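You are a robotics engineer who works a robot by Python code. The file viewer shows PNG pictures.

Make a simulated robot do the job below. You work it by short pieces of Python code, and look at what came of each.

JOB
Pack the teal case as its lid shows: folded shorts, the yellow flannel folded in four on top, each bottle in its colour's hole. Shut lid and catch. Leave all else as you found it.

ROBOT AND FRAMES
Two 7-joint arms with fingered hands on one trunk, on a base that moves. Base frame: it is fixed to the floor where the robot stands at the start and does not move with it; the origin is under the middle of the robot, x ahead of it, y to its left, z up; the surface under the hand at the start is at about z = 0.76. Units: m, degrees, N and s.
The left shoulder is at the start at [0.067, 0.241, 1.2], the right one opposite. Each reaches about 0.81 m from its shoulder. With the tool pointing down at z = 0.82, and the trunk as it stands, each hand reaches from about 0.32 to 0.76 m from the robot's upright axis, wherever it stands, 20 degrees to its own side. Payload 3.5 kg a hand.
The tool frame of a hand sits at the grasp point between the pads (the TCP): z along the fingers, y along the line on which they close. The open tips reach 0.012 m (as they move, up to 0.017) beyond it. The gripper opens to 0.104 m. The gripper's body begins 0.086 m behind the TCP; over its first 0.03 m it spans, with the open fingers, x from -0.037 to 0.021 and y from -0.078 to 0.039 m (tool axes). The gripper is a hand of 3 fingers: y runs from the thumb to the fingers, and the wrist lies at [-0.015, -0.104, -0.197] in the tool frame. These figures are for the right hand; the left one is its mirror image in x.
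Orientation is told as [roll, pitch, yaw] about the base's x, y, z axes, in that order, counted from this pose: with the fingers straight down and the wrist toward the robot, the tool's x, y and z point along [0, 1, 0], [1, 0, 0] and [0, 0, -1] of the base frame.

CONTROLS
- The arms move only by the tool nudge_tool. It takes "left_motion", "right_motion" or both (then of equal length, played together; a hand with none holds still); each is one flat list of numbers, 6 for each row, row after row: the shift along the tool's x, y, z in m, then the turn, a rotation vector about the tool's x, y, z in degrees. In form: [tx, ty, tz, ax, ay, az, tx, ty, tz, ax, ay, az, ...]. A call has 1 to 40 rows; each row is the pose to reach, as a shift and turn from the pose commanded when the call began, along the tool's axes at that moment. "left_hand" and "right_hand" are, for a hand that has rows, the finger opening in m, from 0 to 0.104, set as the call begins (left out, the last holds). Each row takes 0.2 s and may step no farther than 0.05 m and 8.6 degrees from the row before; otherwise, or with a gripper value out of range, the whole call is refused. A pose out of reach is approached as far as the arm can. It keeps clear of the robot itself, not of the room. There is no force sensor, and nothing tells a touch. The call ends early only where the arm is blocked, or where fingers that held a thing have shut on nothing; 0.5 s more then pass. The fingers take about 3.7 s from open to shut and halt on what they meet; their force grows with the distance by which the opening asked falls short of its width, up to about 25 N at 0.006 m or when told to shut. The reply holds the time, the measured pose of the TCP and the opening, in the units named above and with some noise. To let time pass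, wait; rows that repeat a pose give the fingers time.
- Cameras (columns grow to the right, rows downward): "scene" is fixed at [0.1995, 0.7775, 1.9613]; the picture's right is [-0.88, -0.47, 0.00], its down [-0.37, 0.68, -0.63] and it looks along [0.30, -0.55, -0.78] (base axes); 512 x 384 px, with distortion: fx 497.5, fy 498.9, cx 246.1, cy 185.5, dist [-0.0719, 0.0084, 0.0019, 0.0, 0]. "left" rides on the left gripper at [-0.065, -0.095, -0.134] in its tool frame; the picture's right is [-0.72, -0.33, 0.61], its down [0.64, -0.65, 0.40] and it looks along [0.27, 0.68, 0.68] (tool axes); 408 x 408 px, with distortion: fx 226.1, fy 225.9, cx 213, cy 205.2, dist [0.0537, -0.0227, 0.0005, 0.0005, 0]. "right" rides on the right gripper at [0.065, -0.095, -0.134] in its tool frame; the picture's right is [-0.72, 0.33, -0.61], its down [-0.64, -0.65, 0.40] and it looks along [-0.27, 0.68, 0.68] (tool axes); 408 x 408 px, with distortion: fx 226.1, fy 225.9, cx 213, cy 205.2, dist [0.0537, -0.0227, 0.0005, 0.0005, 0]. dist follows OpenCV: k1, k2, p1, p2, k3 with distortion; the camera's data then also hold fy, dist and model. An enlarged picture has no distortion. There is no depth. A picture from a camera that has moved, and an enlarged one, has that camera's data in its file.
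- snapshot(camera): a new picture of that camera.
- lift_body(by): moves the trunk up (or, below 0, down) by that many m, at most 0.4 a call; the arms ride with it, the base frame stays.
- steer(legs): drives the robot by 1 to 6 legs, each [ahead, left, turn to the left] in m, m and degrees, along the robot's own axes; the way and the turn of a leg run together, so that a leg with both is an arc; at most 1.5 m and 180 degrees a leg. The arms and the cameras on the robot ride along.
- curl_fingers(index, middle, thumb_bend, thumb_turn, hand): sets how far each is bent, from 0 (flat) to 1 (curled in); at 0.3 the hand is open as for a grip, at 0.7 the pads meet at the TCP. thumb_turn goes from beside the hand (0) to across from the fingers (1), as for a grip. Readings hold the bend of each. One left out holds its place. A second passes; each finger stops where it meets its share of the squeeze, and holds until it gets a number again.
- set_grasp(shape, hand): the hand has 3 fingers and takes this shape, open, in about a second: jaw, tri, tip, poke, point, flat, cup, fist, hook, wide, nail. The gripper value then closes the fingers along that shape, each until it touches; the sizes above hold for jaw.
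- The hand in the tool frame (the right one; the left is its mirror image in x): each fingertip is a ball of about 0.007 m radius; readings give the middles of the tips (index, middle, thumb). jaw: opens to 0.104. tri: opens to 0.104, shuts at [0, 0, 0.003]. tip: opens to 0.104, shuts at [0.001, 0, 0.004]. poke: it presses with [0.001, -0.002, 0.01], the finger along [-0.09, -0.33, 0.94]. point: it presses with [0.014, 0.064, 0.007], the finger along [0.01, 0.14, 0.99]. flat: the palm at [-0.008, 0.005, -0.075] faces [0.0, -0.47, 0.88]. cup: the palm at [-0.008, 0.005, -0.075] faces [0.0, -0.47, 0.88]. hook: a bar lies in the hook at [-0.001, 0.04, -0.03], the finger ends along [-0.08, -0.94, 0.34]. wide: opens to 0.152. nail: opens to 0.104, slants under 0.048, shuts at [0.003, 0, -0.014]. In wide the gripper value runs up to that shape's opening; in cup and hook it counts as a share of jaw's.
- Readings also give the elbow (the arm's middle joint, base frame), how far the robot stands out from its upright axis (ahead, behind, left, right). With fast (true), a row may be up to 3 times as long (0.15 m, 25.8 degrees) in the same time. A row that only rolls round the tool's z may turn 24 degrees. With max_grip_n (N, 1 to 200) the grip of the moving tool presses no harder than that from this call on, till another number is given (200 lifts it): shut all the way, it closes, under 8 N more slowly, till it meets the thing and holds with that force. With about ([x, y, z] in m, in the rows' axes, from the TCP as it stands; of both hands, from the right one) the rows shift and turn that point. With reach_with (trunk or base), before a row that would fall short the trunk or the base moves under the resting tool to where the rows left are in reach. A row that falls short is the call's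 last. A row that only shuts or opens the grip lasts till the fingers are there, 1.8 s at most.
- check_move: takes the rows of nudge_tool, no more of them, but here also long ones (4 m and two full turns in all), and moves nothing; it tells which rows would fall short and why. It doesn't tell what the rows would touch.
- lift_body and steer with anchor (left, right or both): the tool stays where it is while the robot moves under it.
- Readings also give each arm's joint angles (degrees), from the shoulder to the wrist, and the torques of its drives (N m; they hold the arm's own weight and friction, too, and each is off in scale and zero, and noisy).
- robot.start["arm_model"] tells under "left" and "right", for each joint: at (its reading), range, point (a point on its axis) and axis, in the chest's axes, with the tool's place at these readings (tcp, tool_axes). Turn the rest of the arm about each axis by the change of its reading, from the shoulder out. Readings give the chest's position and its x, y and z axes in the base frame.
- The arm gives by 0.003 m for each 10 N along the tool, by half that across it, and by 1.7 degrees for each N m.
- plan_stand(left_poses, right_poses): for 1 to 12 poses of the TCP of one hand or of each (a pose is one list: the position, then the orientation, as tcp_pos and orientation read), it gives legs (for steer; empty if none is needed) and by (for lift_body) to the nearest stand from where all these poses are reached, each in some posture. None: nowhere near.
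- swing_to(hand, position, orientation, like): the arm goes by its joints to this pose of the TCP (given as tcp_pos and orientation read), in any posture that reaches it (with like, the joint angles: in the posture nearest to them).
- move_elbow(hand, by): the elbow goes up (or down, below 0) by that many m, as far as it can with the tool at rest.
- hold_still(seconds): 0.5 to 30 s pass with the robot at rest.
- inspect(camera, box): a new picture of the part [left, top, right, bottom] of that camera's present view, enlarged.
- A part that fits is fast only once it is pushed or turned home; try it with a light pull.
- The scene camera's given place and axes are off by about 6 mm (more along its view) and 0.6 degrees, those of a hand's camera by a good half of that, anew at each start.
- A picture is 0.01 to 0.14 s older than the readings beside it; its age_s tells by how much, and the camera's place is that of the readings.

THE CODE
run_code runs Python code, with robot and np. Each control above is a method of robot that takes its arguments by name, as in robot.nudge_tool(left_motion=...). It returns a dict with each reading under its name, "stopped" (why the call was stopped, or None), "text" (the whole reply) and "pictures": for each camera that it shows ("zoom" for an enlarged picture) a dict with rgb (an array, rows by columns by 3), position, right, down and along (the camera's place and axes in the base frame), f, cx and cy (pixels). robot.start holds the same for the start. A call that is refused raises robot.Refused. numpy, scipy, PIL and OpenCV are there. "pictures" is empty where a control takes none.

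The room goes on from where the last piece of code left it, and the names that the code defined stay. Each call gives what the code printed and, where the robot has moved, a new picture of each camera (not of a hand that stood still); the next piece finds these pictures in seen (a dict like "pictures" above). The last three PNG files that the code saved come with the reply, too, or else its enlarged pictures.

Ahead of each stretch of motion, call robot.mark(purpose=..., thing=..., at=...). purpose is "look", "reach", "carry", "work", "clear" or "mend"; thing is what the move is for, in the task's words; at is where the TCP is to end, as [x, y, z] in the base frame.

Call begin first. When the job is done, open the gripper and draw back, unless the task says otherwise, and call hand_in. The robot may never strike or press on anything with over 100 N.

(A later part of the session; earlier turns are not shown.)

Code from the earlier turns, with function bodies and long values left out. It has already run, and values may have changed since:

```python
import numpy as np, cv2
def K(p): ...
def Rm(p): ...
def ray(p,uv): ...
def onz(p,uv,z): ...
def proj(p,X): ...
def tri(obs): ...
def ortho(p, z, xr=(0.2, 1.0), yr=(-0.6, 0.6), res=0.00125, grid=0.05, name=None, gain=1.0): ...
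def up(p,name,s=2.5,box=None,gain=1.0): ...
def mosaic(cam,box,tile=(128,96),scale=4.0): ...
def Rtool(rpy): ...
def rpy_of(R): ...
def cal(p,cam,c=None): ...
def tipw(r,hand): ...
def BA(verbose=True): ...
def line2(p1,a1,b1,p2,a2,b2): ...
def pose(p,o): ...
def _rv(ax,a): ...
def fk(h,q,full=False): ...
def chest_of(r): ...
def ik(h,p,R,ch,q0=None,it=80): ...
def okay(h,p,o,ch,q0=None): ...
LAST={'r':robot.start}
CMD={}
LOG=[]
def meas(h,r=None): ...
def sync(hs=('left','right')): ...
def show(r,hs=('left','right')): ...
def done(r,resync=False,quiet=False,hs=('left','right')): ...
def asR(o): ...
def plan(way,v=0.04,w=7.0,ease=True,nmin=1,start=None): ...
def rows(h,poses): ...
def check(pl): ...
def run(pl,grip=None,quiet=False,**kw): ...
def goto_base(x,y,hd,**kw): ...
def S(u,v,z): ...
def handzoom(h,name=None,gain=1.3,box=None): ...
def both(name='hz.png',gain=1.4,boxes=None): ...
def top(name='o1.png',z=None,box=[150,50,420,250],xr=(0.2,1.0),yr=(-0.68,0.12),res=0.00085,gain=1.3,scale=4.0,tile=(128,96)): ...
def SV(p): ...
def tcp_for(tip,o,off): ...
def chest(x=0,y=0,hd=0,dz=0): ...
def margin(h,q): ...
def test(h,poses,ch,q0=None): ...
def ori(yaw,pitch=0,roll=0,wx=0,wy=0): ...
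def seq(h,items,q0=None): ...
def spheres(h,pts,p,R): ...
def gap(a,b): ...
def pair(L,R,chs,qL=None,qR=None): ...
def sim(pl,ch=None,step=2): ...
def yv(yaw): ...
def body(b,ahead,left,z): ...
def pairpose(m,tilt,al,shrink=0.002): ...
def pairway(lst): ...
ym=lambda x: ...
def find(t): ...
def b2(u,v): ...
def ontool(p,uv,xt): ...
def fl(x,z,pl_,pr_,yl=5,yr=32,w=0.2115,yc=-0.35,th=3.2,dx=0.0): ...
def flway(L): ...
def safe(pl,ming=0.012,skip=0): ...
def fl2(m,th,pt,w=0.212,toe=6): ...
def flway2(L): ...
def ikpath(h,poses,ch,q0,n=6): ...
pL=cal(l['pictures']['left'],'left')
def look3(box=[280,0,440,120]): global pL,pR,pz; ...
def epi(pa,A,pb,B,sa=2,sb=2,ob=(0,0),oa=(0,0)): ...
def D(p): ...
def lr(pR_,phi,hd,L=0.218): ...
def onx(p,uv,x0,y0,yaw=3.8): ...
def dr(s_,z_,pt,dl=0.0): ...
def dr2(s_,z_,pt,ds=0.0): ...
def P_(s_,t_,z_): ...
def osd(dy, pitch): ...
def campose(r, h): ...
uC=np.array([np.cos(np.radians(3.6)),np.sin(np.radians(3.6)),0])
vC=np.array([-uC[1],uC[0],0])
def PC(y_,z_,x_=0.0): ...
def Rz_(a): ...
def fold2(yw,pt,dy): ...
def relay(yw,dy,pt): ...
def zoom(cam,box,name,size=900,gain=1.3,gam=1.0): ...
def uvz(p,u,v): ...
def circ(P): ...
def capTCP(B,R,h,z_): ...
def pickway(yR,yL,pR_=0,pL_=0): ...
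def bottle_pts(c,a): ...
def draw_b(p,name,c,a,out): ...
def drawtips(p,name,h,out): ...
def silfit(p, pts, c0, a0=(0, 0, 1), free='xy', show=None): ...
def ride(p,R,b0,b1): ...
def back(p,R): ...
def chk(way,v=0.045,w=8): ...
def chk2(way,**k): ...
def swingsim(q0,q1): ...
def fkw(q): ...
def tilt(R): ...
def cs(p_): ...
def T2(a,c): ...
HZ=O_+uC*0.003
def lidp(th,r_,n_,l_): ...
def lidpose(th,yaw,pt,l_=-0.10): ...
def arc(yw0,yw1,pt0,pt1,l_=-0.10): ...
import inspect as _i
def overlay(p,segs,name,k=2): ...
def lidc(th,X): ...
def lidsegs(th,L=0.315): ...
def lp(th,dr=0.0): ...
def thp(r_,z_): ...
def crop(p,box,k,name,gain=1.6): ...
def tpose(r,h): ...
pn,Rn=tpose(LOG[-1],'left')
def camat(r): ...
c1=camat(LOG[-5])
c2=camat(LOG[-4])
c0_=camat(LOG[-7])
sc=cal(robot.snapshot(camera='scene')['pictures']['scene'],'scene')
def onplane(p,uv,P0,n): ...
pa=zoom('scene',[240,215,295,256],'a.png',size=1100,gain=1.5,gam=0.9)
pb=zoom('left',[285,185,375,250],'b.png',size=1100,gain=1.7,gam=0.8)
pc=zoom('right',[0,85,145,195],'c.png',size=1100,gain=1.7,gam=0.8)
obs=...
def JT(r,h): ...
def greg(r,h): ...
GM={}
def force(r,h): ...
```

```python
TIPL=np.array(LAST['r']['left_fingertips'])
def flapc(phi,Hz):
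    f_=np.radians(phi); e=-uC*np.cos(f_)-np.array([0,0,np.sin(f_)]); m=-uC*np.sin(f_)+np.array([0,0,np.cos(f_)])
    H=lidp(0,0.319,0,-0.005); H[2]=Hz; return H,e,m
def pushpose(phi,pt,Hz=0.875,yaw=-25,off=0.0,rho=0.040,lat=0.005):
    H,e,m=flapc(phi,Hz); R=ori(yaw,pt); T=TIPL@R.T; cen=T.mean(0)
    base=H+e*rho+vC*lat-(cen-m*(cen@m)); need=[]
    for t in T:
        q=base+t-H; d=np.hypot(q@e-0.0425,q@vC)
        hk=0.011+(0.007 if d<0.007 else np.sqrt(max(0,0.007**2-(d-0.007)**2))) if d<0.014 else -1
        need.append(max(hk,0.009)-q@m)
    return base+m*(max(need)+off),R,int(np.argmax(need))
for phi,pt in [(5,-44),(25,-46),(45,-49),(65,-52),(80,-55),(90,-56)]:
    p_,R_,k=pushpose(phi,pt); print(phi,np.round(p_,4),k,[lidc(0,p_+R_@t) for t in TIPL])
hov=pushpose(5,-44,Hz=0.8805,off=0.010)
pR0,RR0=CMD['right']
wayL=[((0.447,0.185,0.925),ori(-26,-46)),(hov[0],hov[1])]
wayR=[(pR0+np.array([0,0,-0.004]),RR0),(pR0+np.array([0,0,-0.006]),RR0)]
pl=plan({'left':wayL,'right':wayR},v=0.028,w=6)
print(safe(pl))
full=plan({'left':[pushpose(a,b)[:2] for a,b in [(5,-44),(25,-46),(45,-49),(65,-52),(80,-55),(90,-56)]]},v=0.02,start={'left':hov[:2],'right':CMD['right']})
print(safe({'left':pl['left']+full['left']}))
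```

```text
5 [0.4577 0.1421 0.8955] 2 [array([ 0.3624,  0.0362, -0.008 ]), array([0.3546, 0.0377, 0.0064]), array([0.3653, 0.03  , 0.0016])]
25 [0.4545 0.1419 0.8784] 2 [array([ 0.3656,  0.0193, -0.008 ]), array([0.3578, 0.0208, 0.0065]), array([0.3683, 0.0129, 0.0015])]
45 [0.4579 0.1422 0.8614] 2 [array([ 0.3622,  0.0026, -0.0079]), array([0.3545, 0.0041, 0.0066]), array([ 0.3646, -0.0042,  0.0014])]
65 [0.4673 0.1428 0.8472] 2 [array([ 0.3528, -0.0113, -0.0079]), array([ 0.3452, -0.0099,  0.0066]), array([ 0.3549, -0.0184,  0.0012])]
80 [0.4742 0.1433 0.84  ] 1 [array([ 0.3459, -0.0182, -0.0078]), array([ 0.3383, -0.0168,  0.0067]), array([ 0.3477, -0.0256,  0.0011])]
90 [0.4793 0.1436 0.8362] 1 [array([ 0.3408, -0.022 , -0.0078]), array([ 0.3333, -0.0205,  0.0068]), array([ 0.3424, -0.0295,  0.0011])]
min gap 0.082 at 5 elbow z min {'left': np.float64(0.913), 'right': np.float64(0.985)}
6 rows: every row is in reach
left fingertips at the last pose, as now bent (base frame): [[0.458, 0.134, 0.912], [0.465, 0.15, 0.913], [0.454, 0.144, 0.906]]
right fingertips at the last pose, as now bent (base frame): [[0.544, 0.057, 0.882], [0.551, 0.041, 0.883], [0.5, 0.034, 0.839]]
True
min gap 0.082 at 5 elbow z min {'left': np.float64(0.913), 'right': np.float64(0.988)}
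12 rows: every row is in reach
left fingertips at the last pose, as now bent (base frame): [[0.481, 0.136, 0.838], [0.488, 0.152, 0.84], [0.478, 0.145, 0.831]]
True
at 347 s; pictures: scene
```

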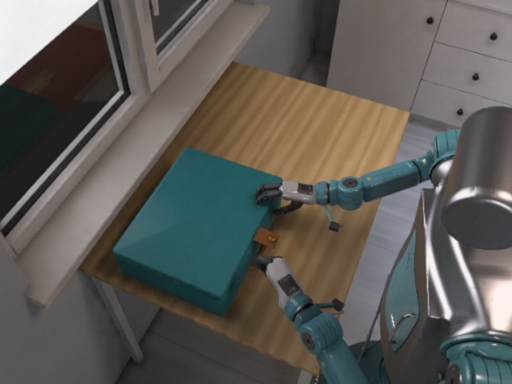

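```python
hov=pushpose(5,-44,Hz=0.8805,off=0.010,lat=-0.004)
wayL=[((0.447,0.180,0.925),ori(-26,-46)),(hov[0],hov[1])]
pl=plan({'left':wayL,'right':wayR},v=0.028,w=6)
if safe(pl):
    robot.mark(purpose='reach',thing='catch',at=[float(x) for x in hov[0]])
    r=run(pl)
print(force(r,'right'),force(r,'left'))
look3([210,170,320,252])
pc=zoom('right',[150,240,330,408],'c.png',size=1000,gain=2.0,gam=0.7)
for t in tipw(LAST['r'],'right'): print(np.round(t,4),lidc(0,t))
```

```text
min gap 0.073 at 5 elbow z min {'left': np.float64(0.913), 'right': np.float64(0.985)}
6 rows: every row is in reach
left fingertips at the last pose, as now bent (base frame): [[0.459, 0.125, 0.912], [0.466, 0.141, 0.913], [0.455, 0.135, 0.906]]
right fingertips at the last pose, as now bent (base frame): [[0.544, 0.057, 0.882], [0.551, 0.041, 0.883], [0.5, 0.034, 0.839]]
t 349.3 stopped None base [-0.002, 0.1751, 18.0] chest [0.0401, 0.1859, 1.2169]
  left [0.4557, 0.1334, 0.912] [0.2, -44.3, -25.2] gap 0.0 bend [0.7, 0.71, 0.7, 1.0] 
     tips [[-0.0068, 0.0039, 0.0039], [0.0106, 0.0048, 0.003], [0.0012, -0.0056, 0.0036]] 
     q [39.2, 7.9, -79.7, 101.6, -34.0, -44.1, 67.6] tq [11.32, -5.36, 2.29, 6.34, -0.41, 0.25, -0.06] elb [0.141, 0.484, 0.962]
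  right [0.5216, 0.0421, 0.8679] [-0.7, -43.1, 20.9] gap 0.05 bend [0.51, 0.51, 0.51, 1.0] 
     tips [[0.0061, 0.0325, 0.0044], [-0.0109, 0.0317, 0.0041], [0.0003, -0.0323, 0.0031]] 
     q [-15.8, 39.3, -12.9, 120.7, -46.4, -26.1, 78.2] tq [-0.99, 3.86, 1.68, 0.7, 0.25, -0.09, 0.08] elb [0.128, -0.234, 0.985]
   err left [-1.7  0.4  1. ]
   err right [-0.9  0.1  6.3]
[-17.4  -8.3  -4.5] [-0.6 -0.9  0.4]
[0.5445 0.0573 0.8868] [ 0.2833  0.0278 -0.0903]
[0.5497 0.0411 0.8867] [ 0.2791  0.0277 -0.1068]
[0.5015 0.0347 0.8436] [ 0.3276 -0.0154 -0.1101]
at 349 s; pictures: scene, right, left, h.png, s.png, c.png
```

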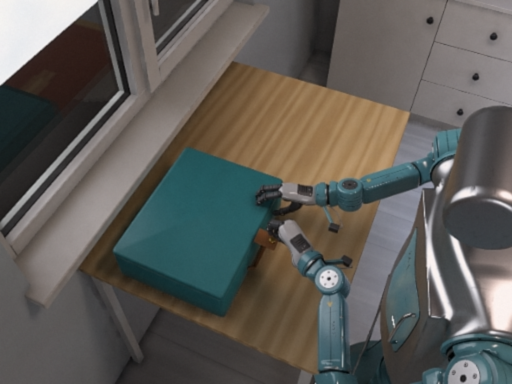

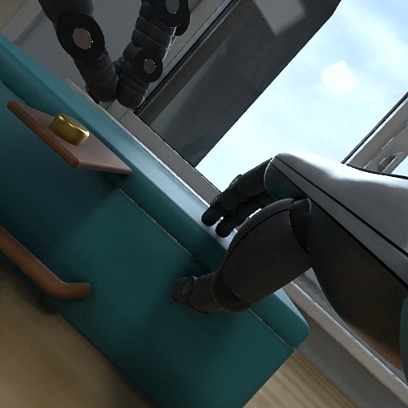

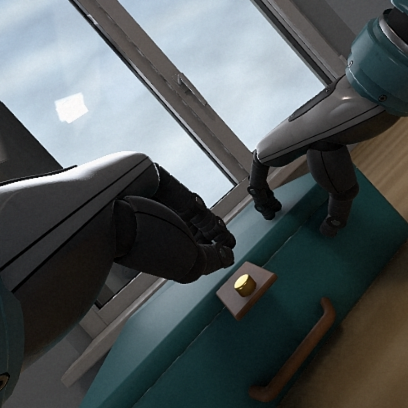

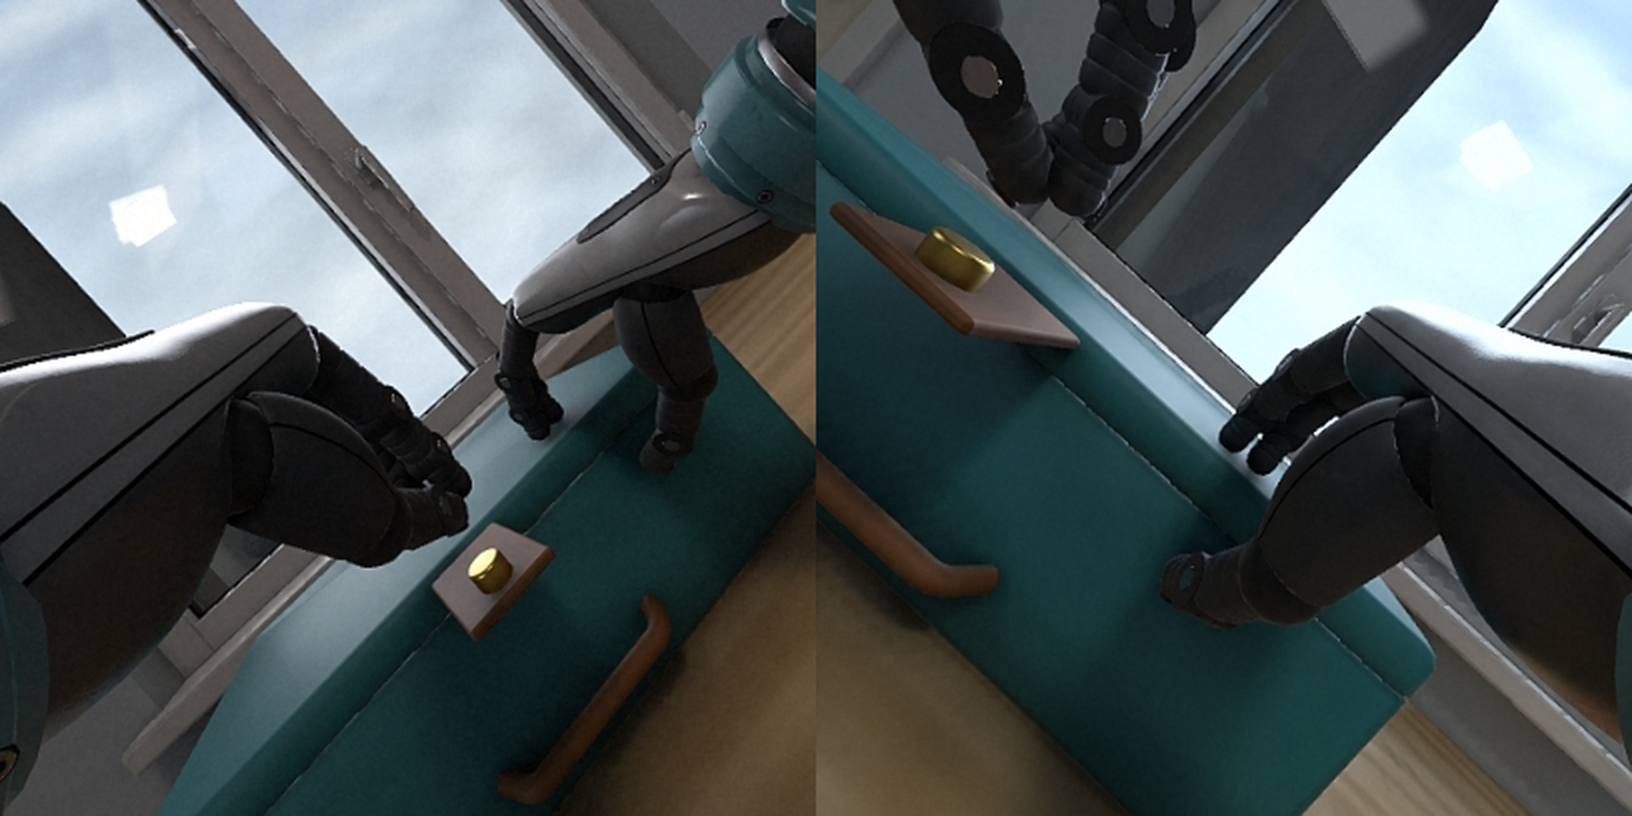

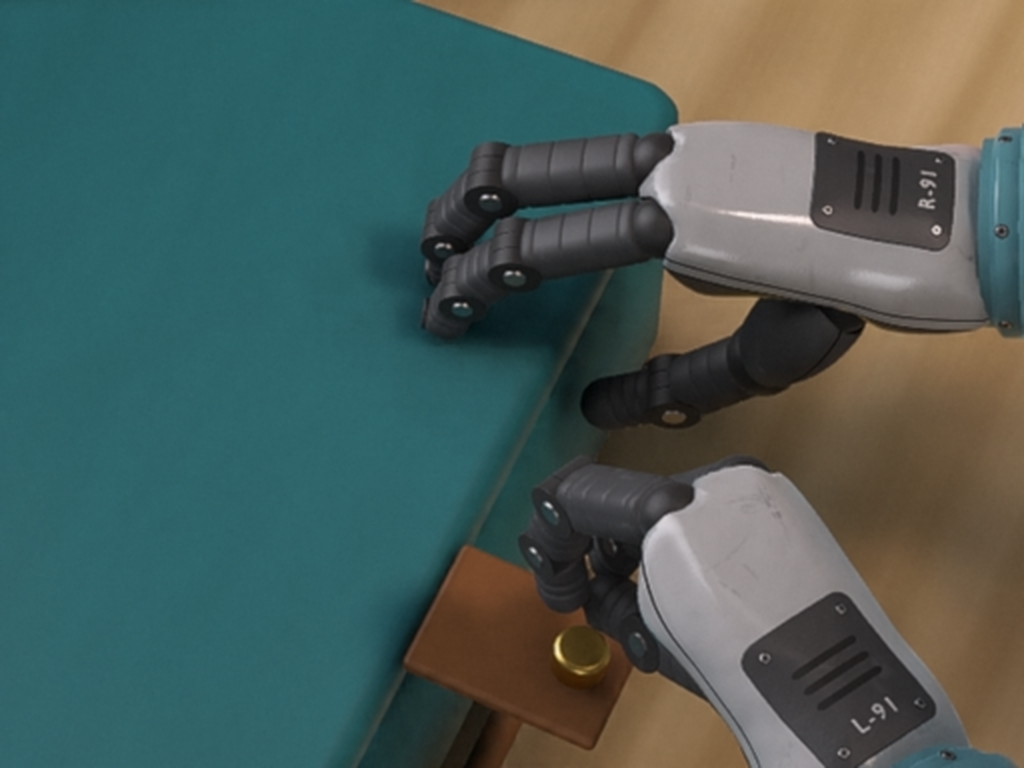

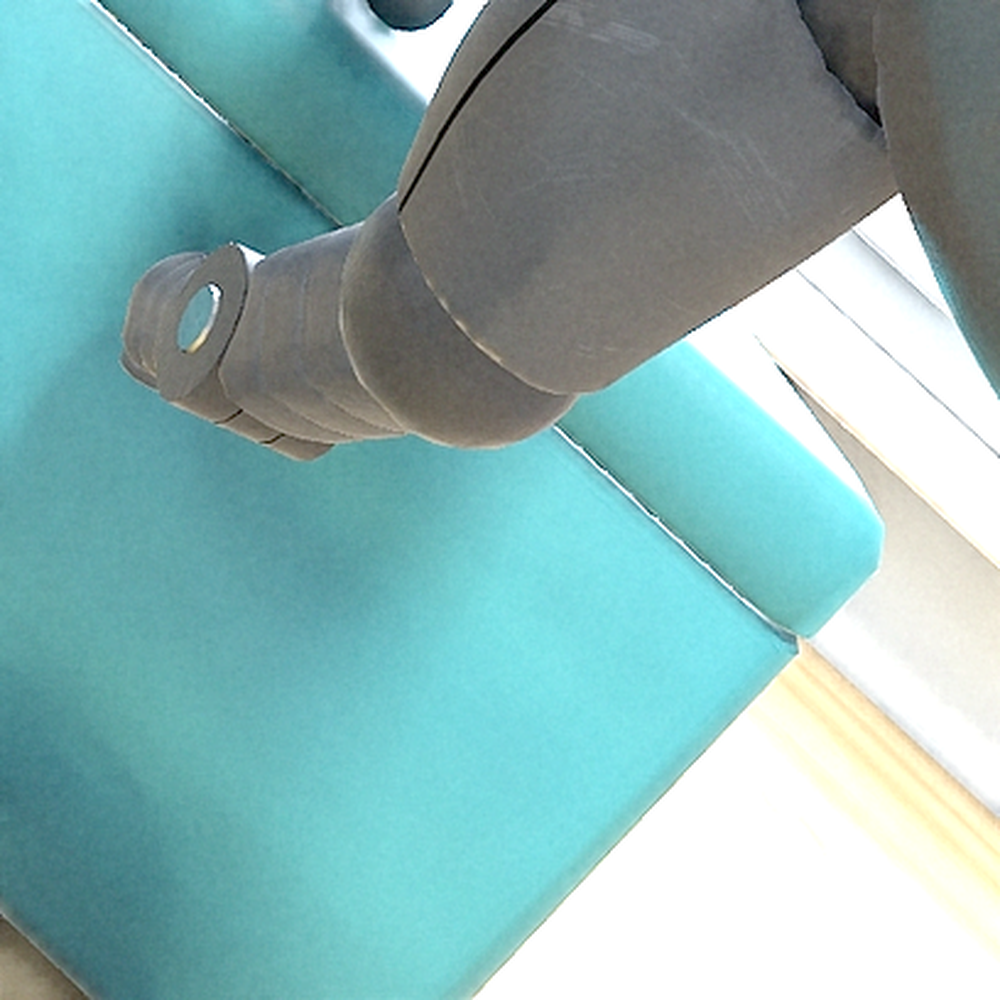

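```python
cor=np.array([0.0015,0,-0.001])
way=[(pushpose(a,b,lat=-0.004,off=o)[0]+cor,ori(-25,b)) for a,b,o in [(5,-44,0),(25,-46,0),(45,-49,0),(65,-52,0),(80,-55,0),(90,-56,-0.001)]]
pl=plan({'left':way},v=0.011,w=5)
if safe(pl):
    robot.mark(purpose='work',thing='catch',at=[float(x) for x in way[-1][0]])
    r=run(pl)
print(force(r,'right'),force(r,'left'))
look3([210,170,320,252])
pc=zoom('right',[0,110,170,280],'c.png',size=1100,gain=2.0,gam=0.7)
for t in tipw(LAST['r'],'left'): print(np.round(t,4),lidc(0,t))
```

```text
min gap 0.073 at 1 elbow z min {'left': np.float64(0.935), 'right': np.float64(0.985)}
10 rows: every row is in reach
left fingertips at the last pose, as now bent (base frame): [[0.479, 0.126, 0.837], [0.487, 0.142, 0.839], [0.477, 0.136, 0.83]]
t 351.8 stopped None base [-0.002, 0.1751, 18.0] chest [0.0399, 0.186, 1.2162]
  left [0.4761, 0.1348, 0.8376] [0.0, -56.0, -25.2] gap 0.0 bend [0.7, 0.71, 0.7, 1.0] 
     tips [[-0.0058, 0.0044, 0.0038], [0.0117, 0.0036, 0.0027], [0.0012, -0.0056, 0.0036]] 
     q [29.5, 3.0, -75.2, 75.6, -92.1, -29.7, 116.9] tq [11.25, -6.97, 1.67, 4.77, -0.16, -0.34, -0.05] elb [0.107, 0.447, 0.937]
   err left [-2.5  0.4  2.4]
[-17.   -7.9  -4.7] [ 8.8 -5.5 -4.5]
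[0.4787 0.1272 0.8391] [ 0.3445 -0.0199 -0.0164]
[0.4849 0.1436 0.8391] [ 0.3373 -0.0199 -0.0004]
[0.4765 0.1359 0.8309] [ 0.3462 -0.0281 -0.0075]
at 352 s; pictures: scene, left, h.png, s.png, c.png
```

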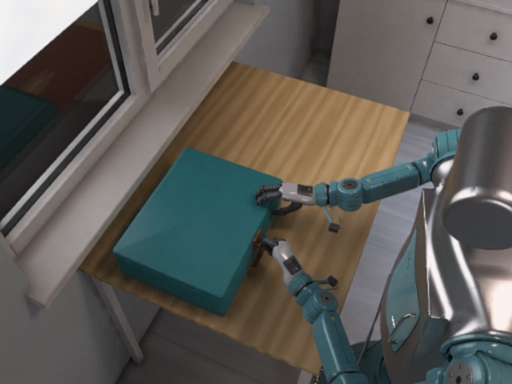

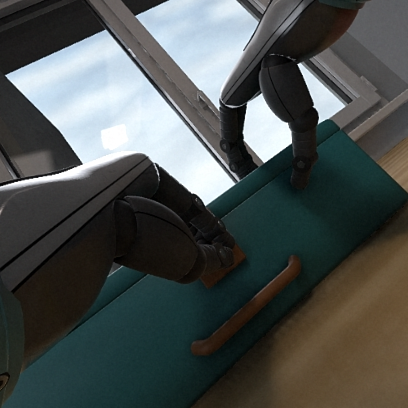

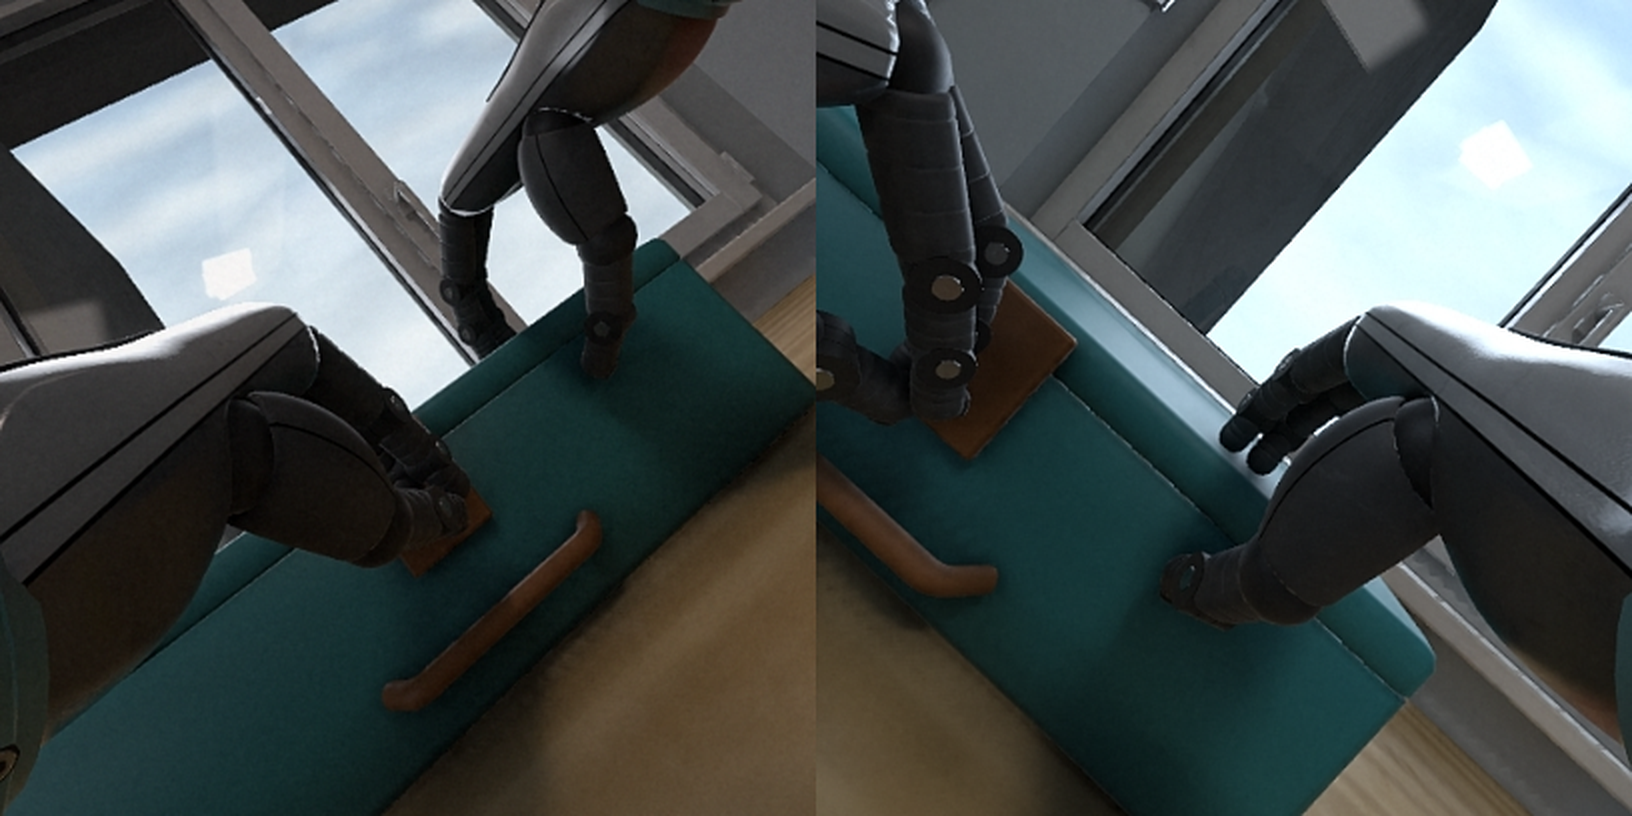

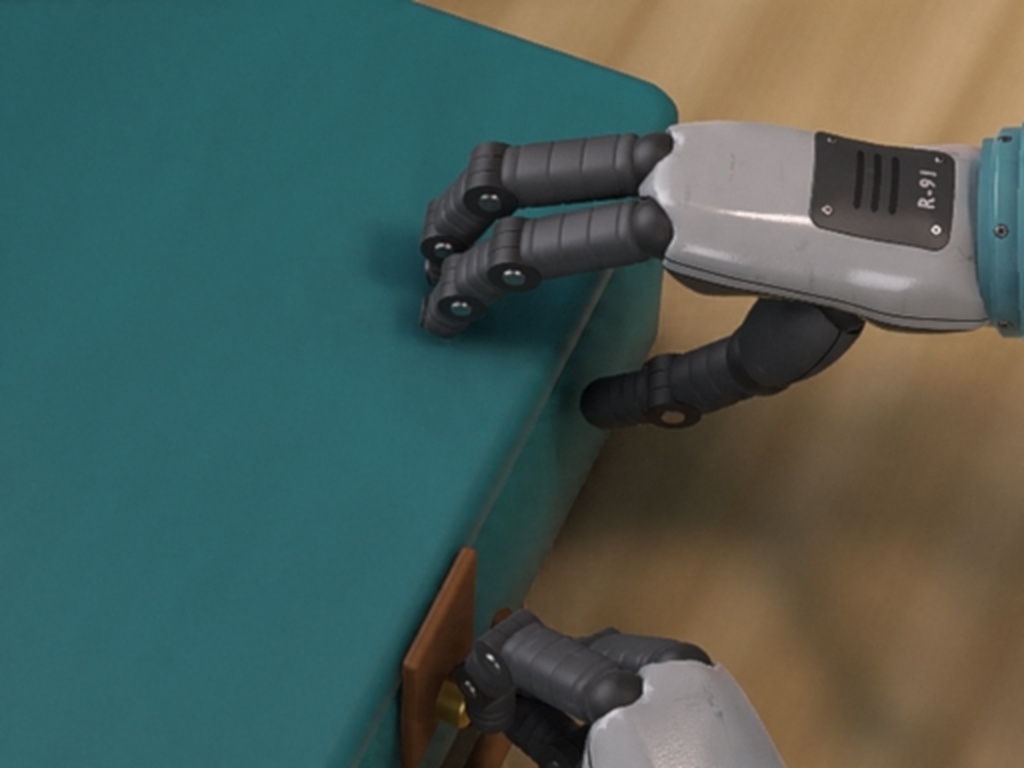

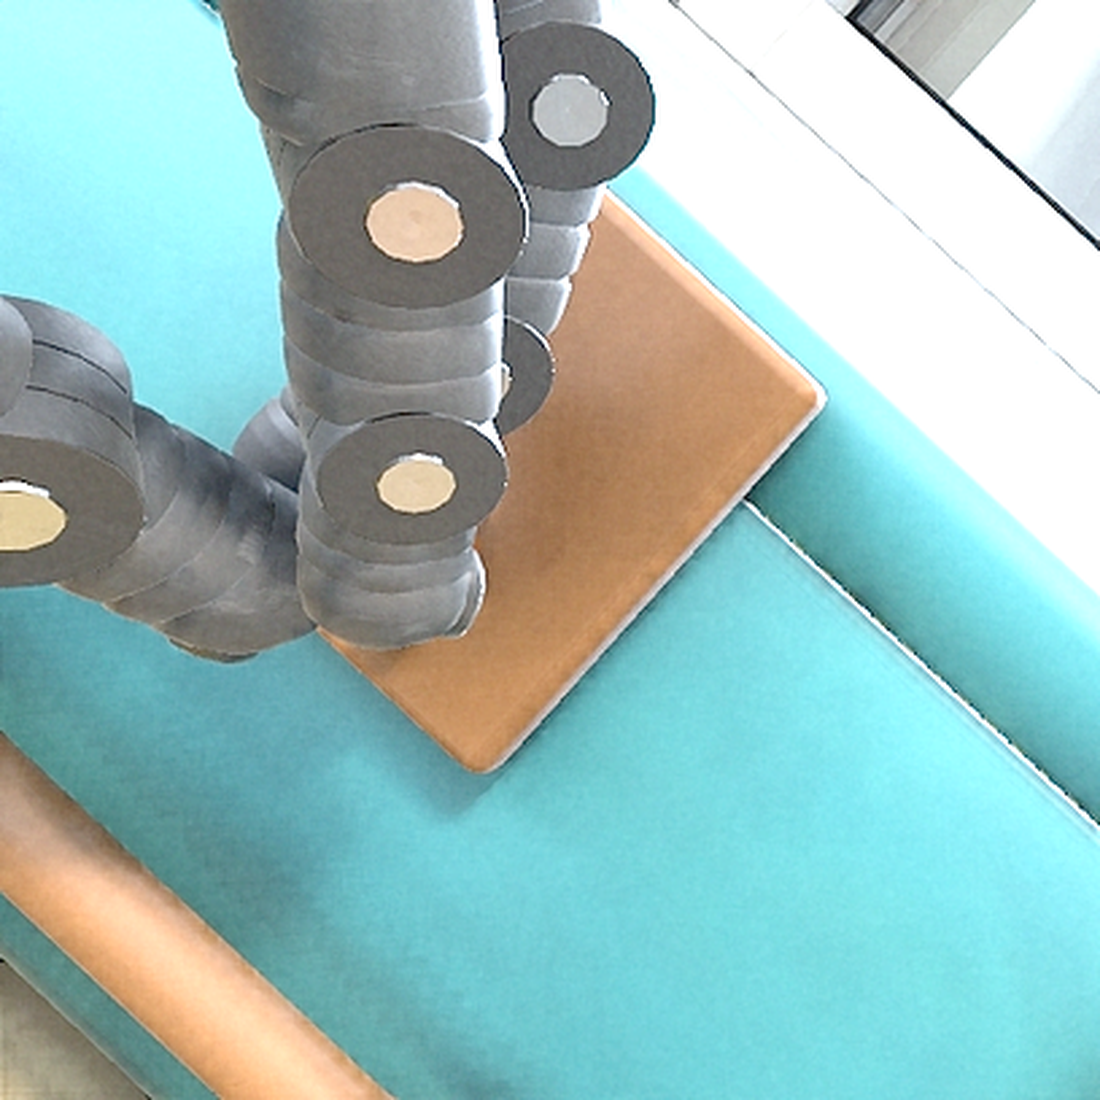

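```python
pb=zoom('left',[185,225,265,305],'b.png',size=1000,gain=2.2,gam=0.7)
pa=zoom('scene',[240,220,290,258],'a.png',size=1000,gain=1.6,gam=0.8)
P0=HZ+vC*(-0.026)
for nm,uv in [('hinge',(818,398)),('tip',(484,762))]:
    X=onplane(pc,uvz(pc,*uv),P0,vC); print(nm,lidc(0,X))
```

```text
hinge [ 0.317   0.0166 -0.026 ]
tip [ 0.3186 -0.038  -0.026 ]
at 352 s; pictures: b.png, a.png
```

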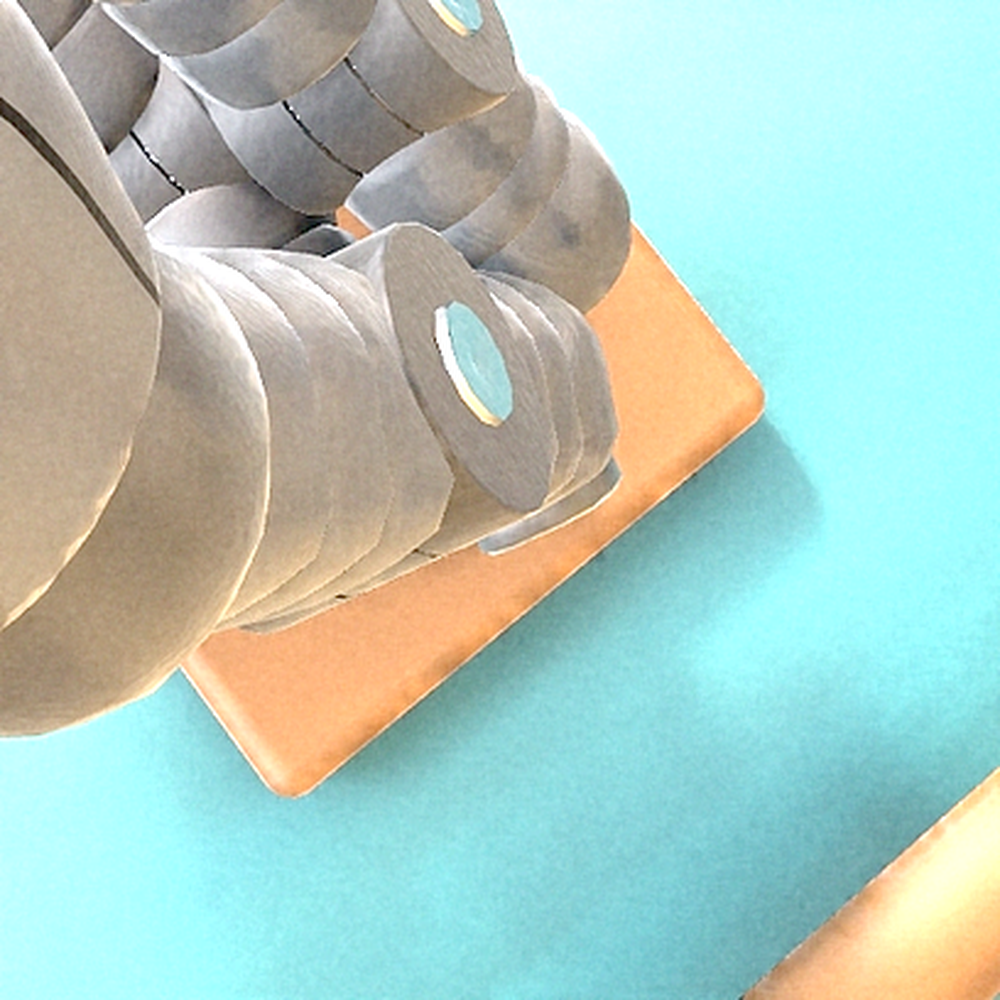

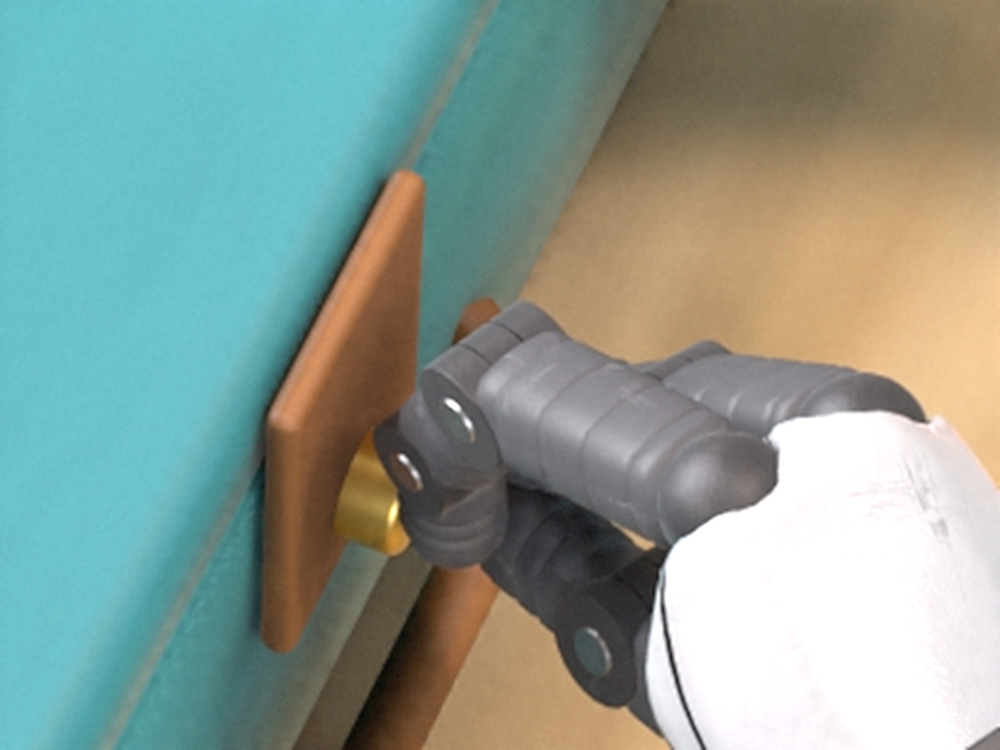

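```python
p,R=CMD['left']; p1=p+uC*0.0035+np.array([0,-0.0007,-0.001])
robot.mark(purpose='work',thing='catch',at=[float(x) for x in p1])
r=run({'left':[(p+(p1-p)*0.55,R),(p1,R)]})
print(force(r,'right'),force(r,'left'))
pc=zoom('right',[0,110,170,280],'c.png',size=1100,gain=2.0,gam=0.7)
pa=zoom('scene',[240,220,290,258],'a.png',size=1000,gain=1.6,gam=0.8)
for t in tipw(LAST['r'],'left'): print(np.round(t,4),lidc(0,t))
```

```text
t 352.8 stopped None base [-0.002, 0.1751, 18.0] chest [0.0394, 0.1862, 1.2162]
  left [0.4778, 0.134, 0.8381] [0.0, -56.1, -25.1] gap 0.0 bend [0.7, 0.72, 0.7, 1.0] 
     tips [[-0.0058, 0.0044, 0.0038], [0.011, 0.0028, 0.0014], [0.0012, -0.0056, 0.0036]] 
     q [29.7, 2.6, -75.3, 75.0, -92.5, -29.9, 117.5] tq [10.78, -6.24, 1.61, 2.88, 0.05, -0.15, -0.08] elb [0.109, 0.446, 0.938]
   err left [-4.3  0.   3.9]
[-16.2  -6.6  -4.7] [12.9 -7.2 -8.9]
[0.4804 0.1264 0.8396] [ 0.3428 -0.0194 -0.0173]
[0.4849 0.1428 0.8396] [ 0.3373 -0.0194 -0.0012]
[0.4782 0.1351 0.8314] [ 0.3445 -0.0276 -0.0084]
at 353 s; pictures: scene, c.png, a.png
```

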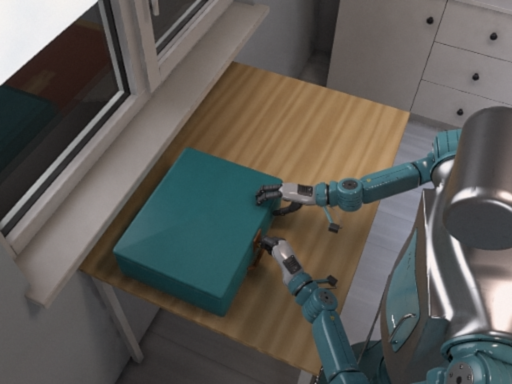

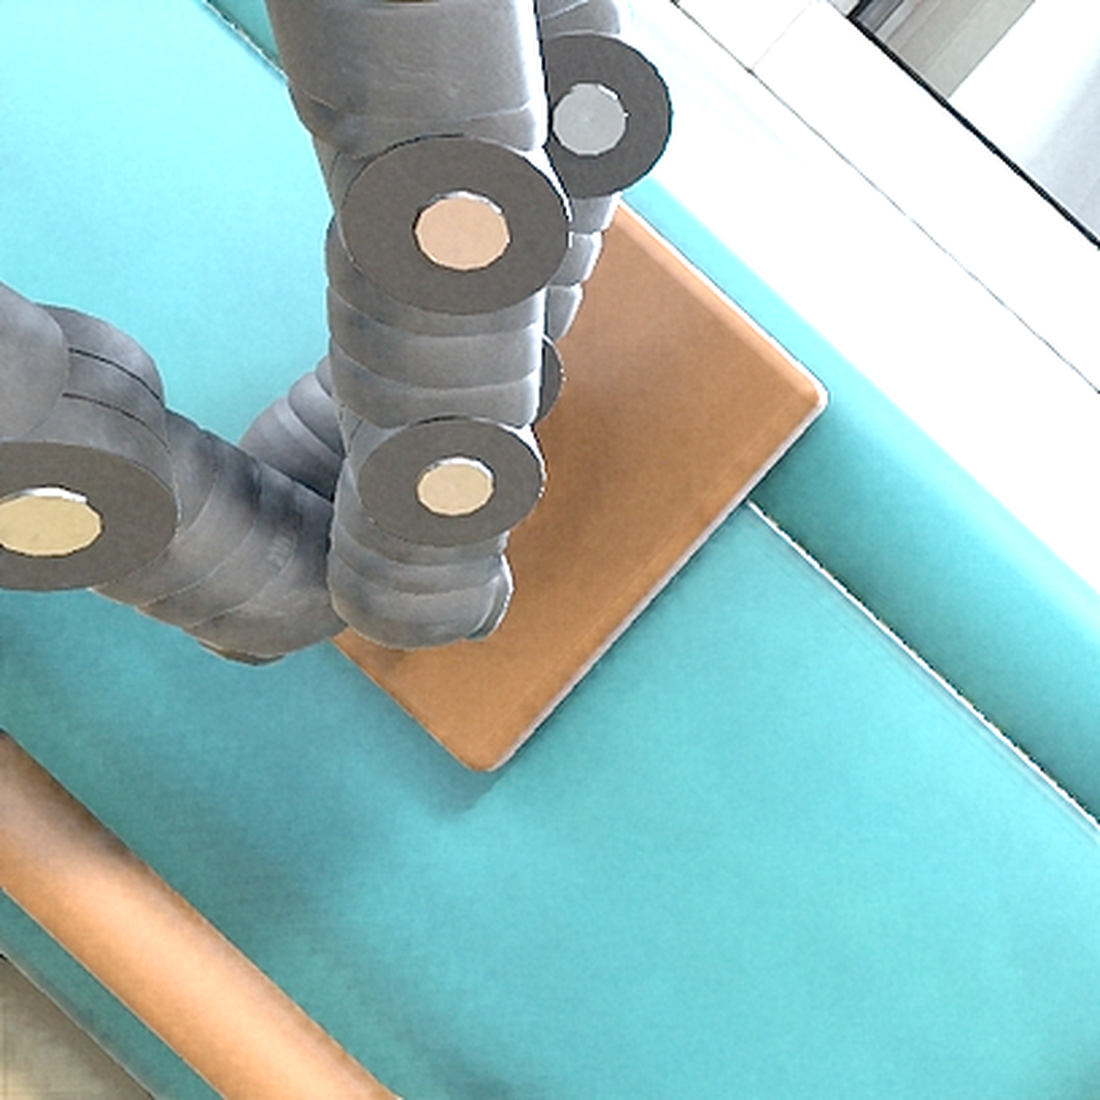

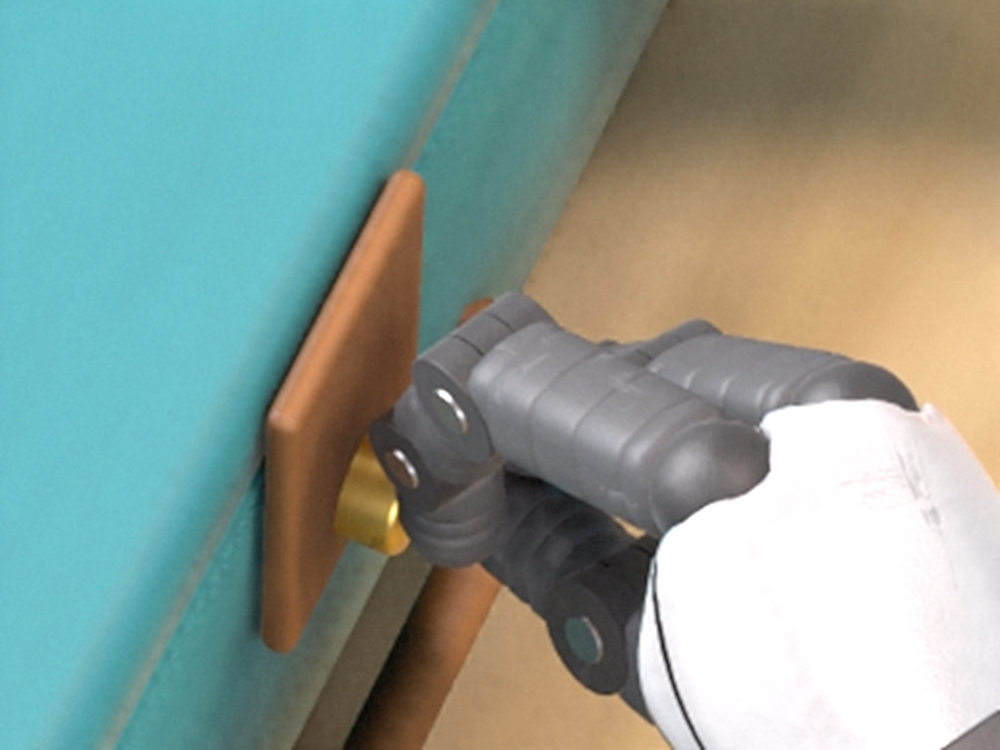

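```python
pb=zoom('left',[185,225,265,305],'b.png',size=1000,gain=2.2,gam=0.7)
pl_,Rl=CMD['left']; pr_,Rr=CMD['right']
wayL=[(pl_+np.array([-0.014,0.002,0.001]),Rl),(pl_+np.array([-0.032,0.012,0.010]),ori(-25,-53))]
wayR=[(pr_+np.array([0,0,0.008]),Rr),(pr_+np.array([-0.006,-0.001,0.028]),Rr)]
pl=plan({'left':wayL,'right':wayR},v=0.014,w=5)
if safe(pl):
    robot.mark(purpose='clear',thing='catch',at=[float(x) for x in wayL[-1][0]])
    r=run(pl)
print(force(r,'right'),force(r,'left'))
look3([210,170,320,252])
pc=zoom('right',[0,130,200,330],'c.png',size=1100,gain=2.0,gam=0.7)
```

```text
min gap 0.077 at 0 elbow z min {'left': np.float64(0.928), 'right': np.float64(0.986)}
5 rows: every row is in reach
left fingertips at the last pose, as now bent (base frame): [[0.452, 0.138, 0.846], [0.455, 0.155, 0.846], [0.448, 0.148, 0.839]]
right fingertips at the last pose, as now bent (base frame): [[0.537, 0.055, 0.91], [0.544, 0.039, 0.91], [0.494, 0.033, 0.867]]
t 354.2 stopped None base [-0.002, 0.1751, 18.0] chest [0.0406, 0.1857, 1.2171]
  left [0.4489, 0.1466, 0.8448] [0.1, -52.8, -25.0] gap 0.0 bend [0.7, 0.71, 0.7, 1.0] 
     tips [[-0.007, 0.004, 0.004], [0.0103, 0.0038, 0.0034], [0.0012, -0.0056, 0.0036]] 
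     q [24.3, 7.6, -71.7, 87.0, -79.2, -26.8, 99.1] tq [9.09, -6.1, 1.11, 7.38, -0.26, -0.13, -0.07] elb [0.077, 0.463, 0.929]
  right [0.5154, 0.0404, 0.8913] [-0.4, -42.3, 20.8] gap 0.0492 bend [0.51, 0.51, 0.51, 1.0] 
     tips [[0.0049, 0.032, 0.0037], [-0.0109, 0.0317, 0.0041], [0.0003, -0.0323, 0.0031]] 
     q [-16.3, 45.2, -13.8, 126.5, -41.3, -32.1, 77.5] tq [4.27, 4.7, 4.83, 2.98, -0.61, 0.13, 0.1] elb [0.14, -0.255, 1.004]
   err left [-1.2  0.6  0.6]
   err right [-1.1 -0.6  1.7]
[-9.1 -6.   0.8] [-0.3 -1.2  1.3]
at 354 s; pictures: scene, right, left, h.png, s.png, c.png
```

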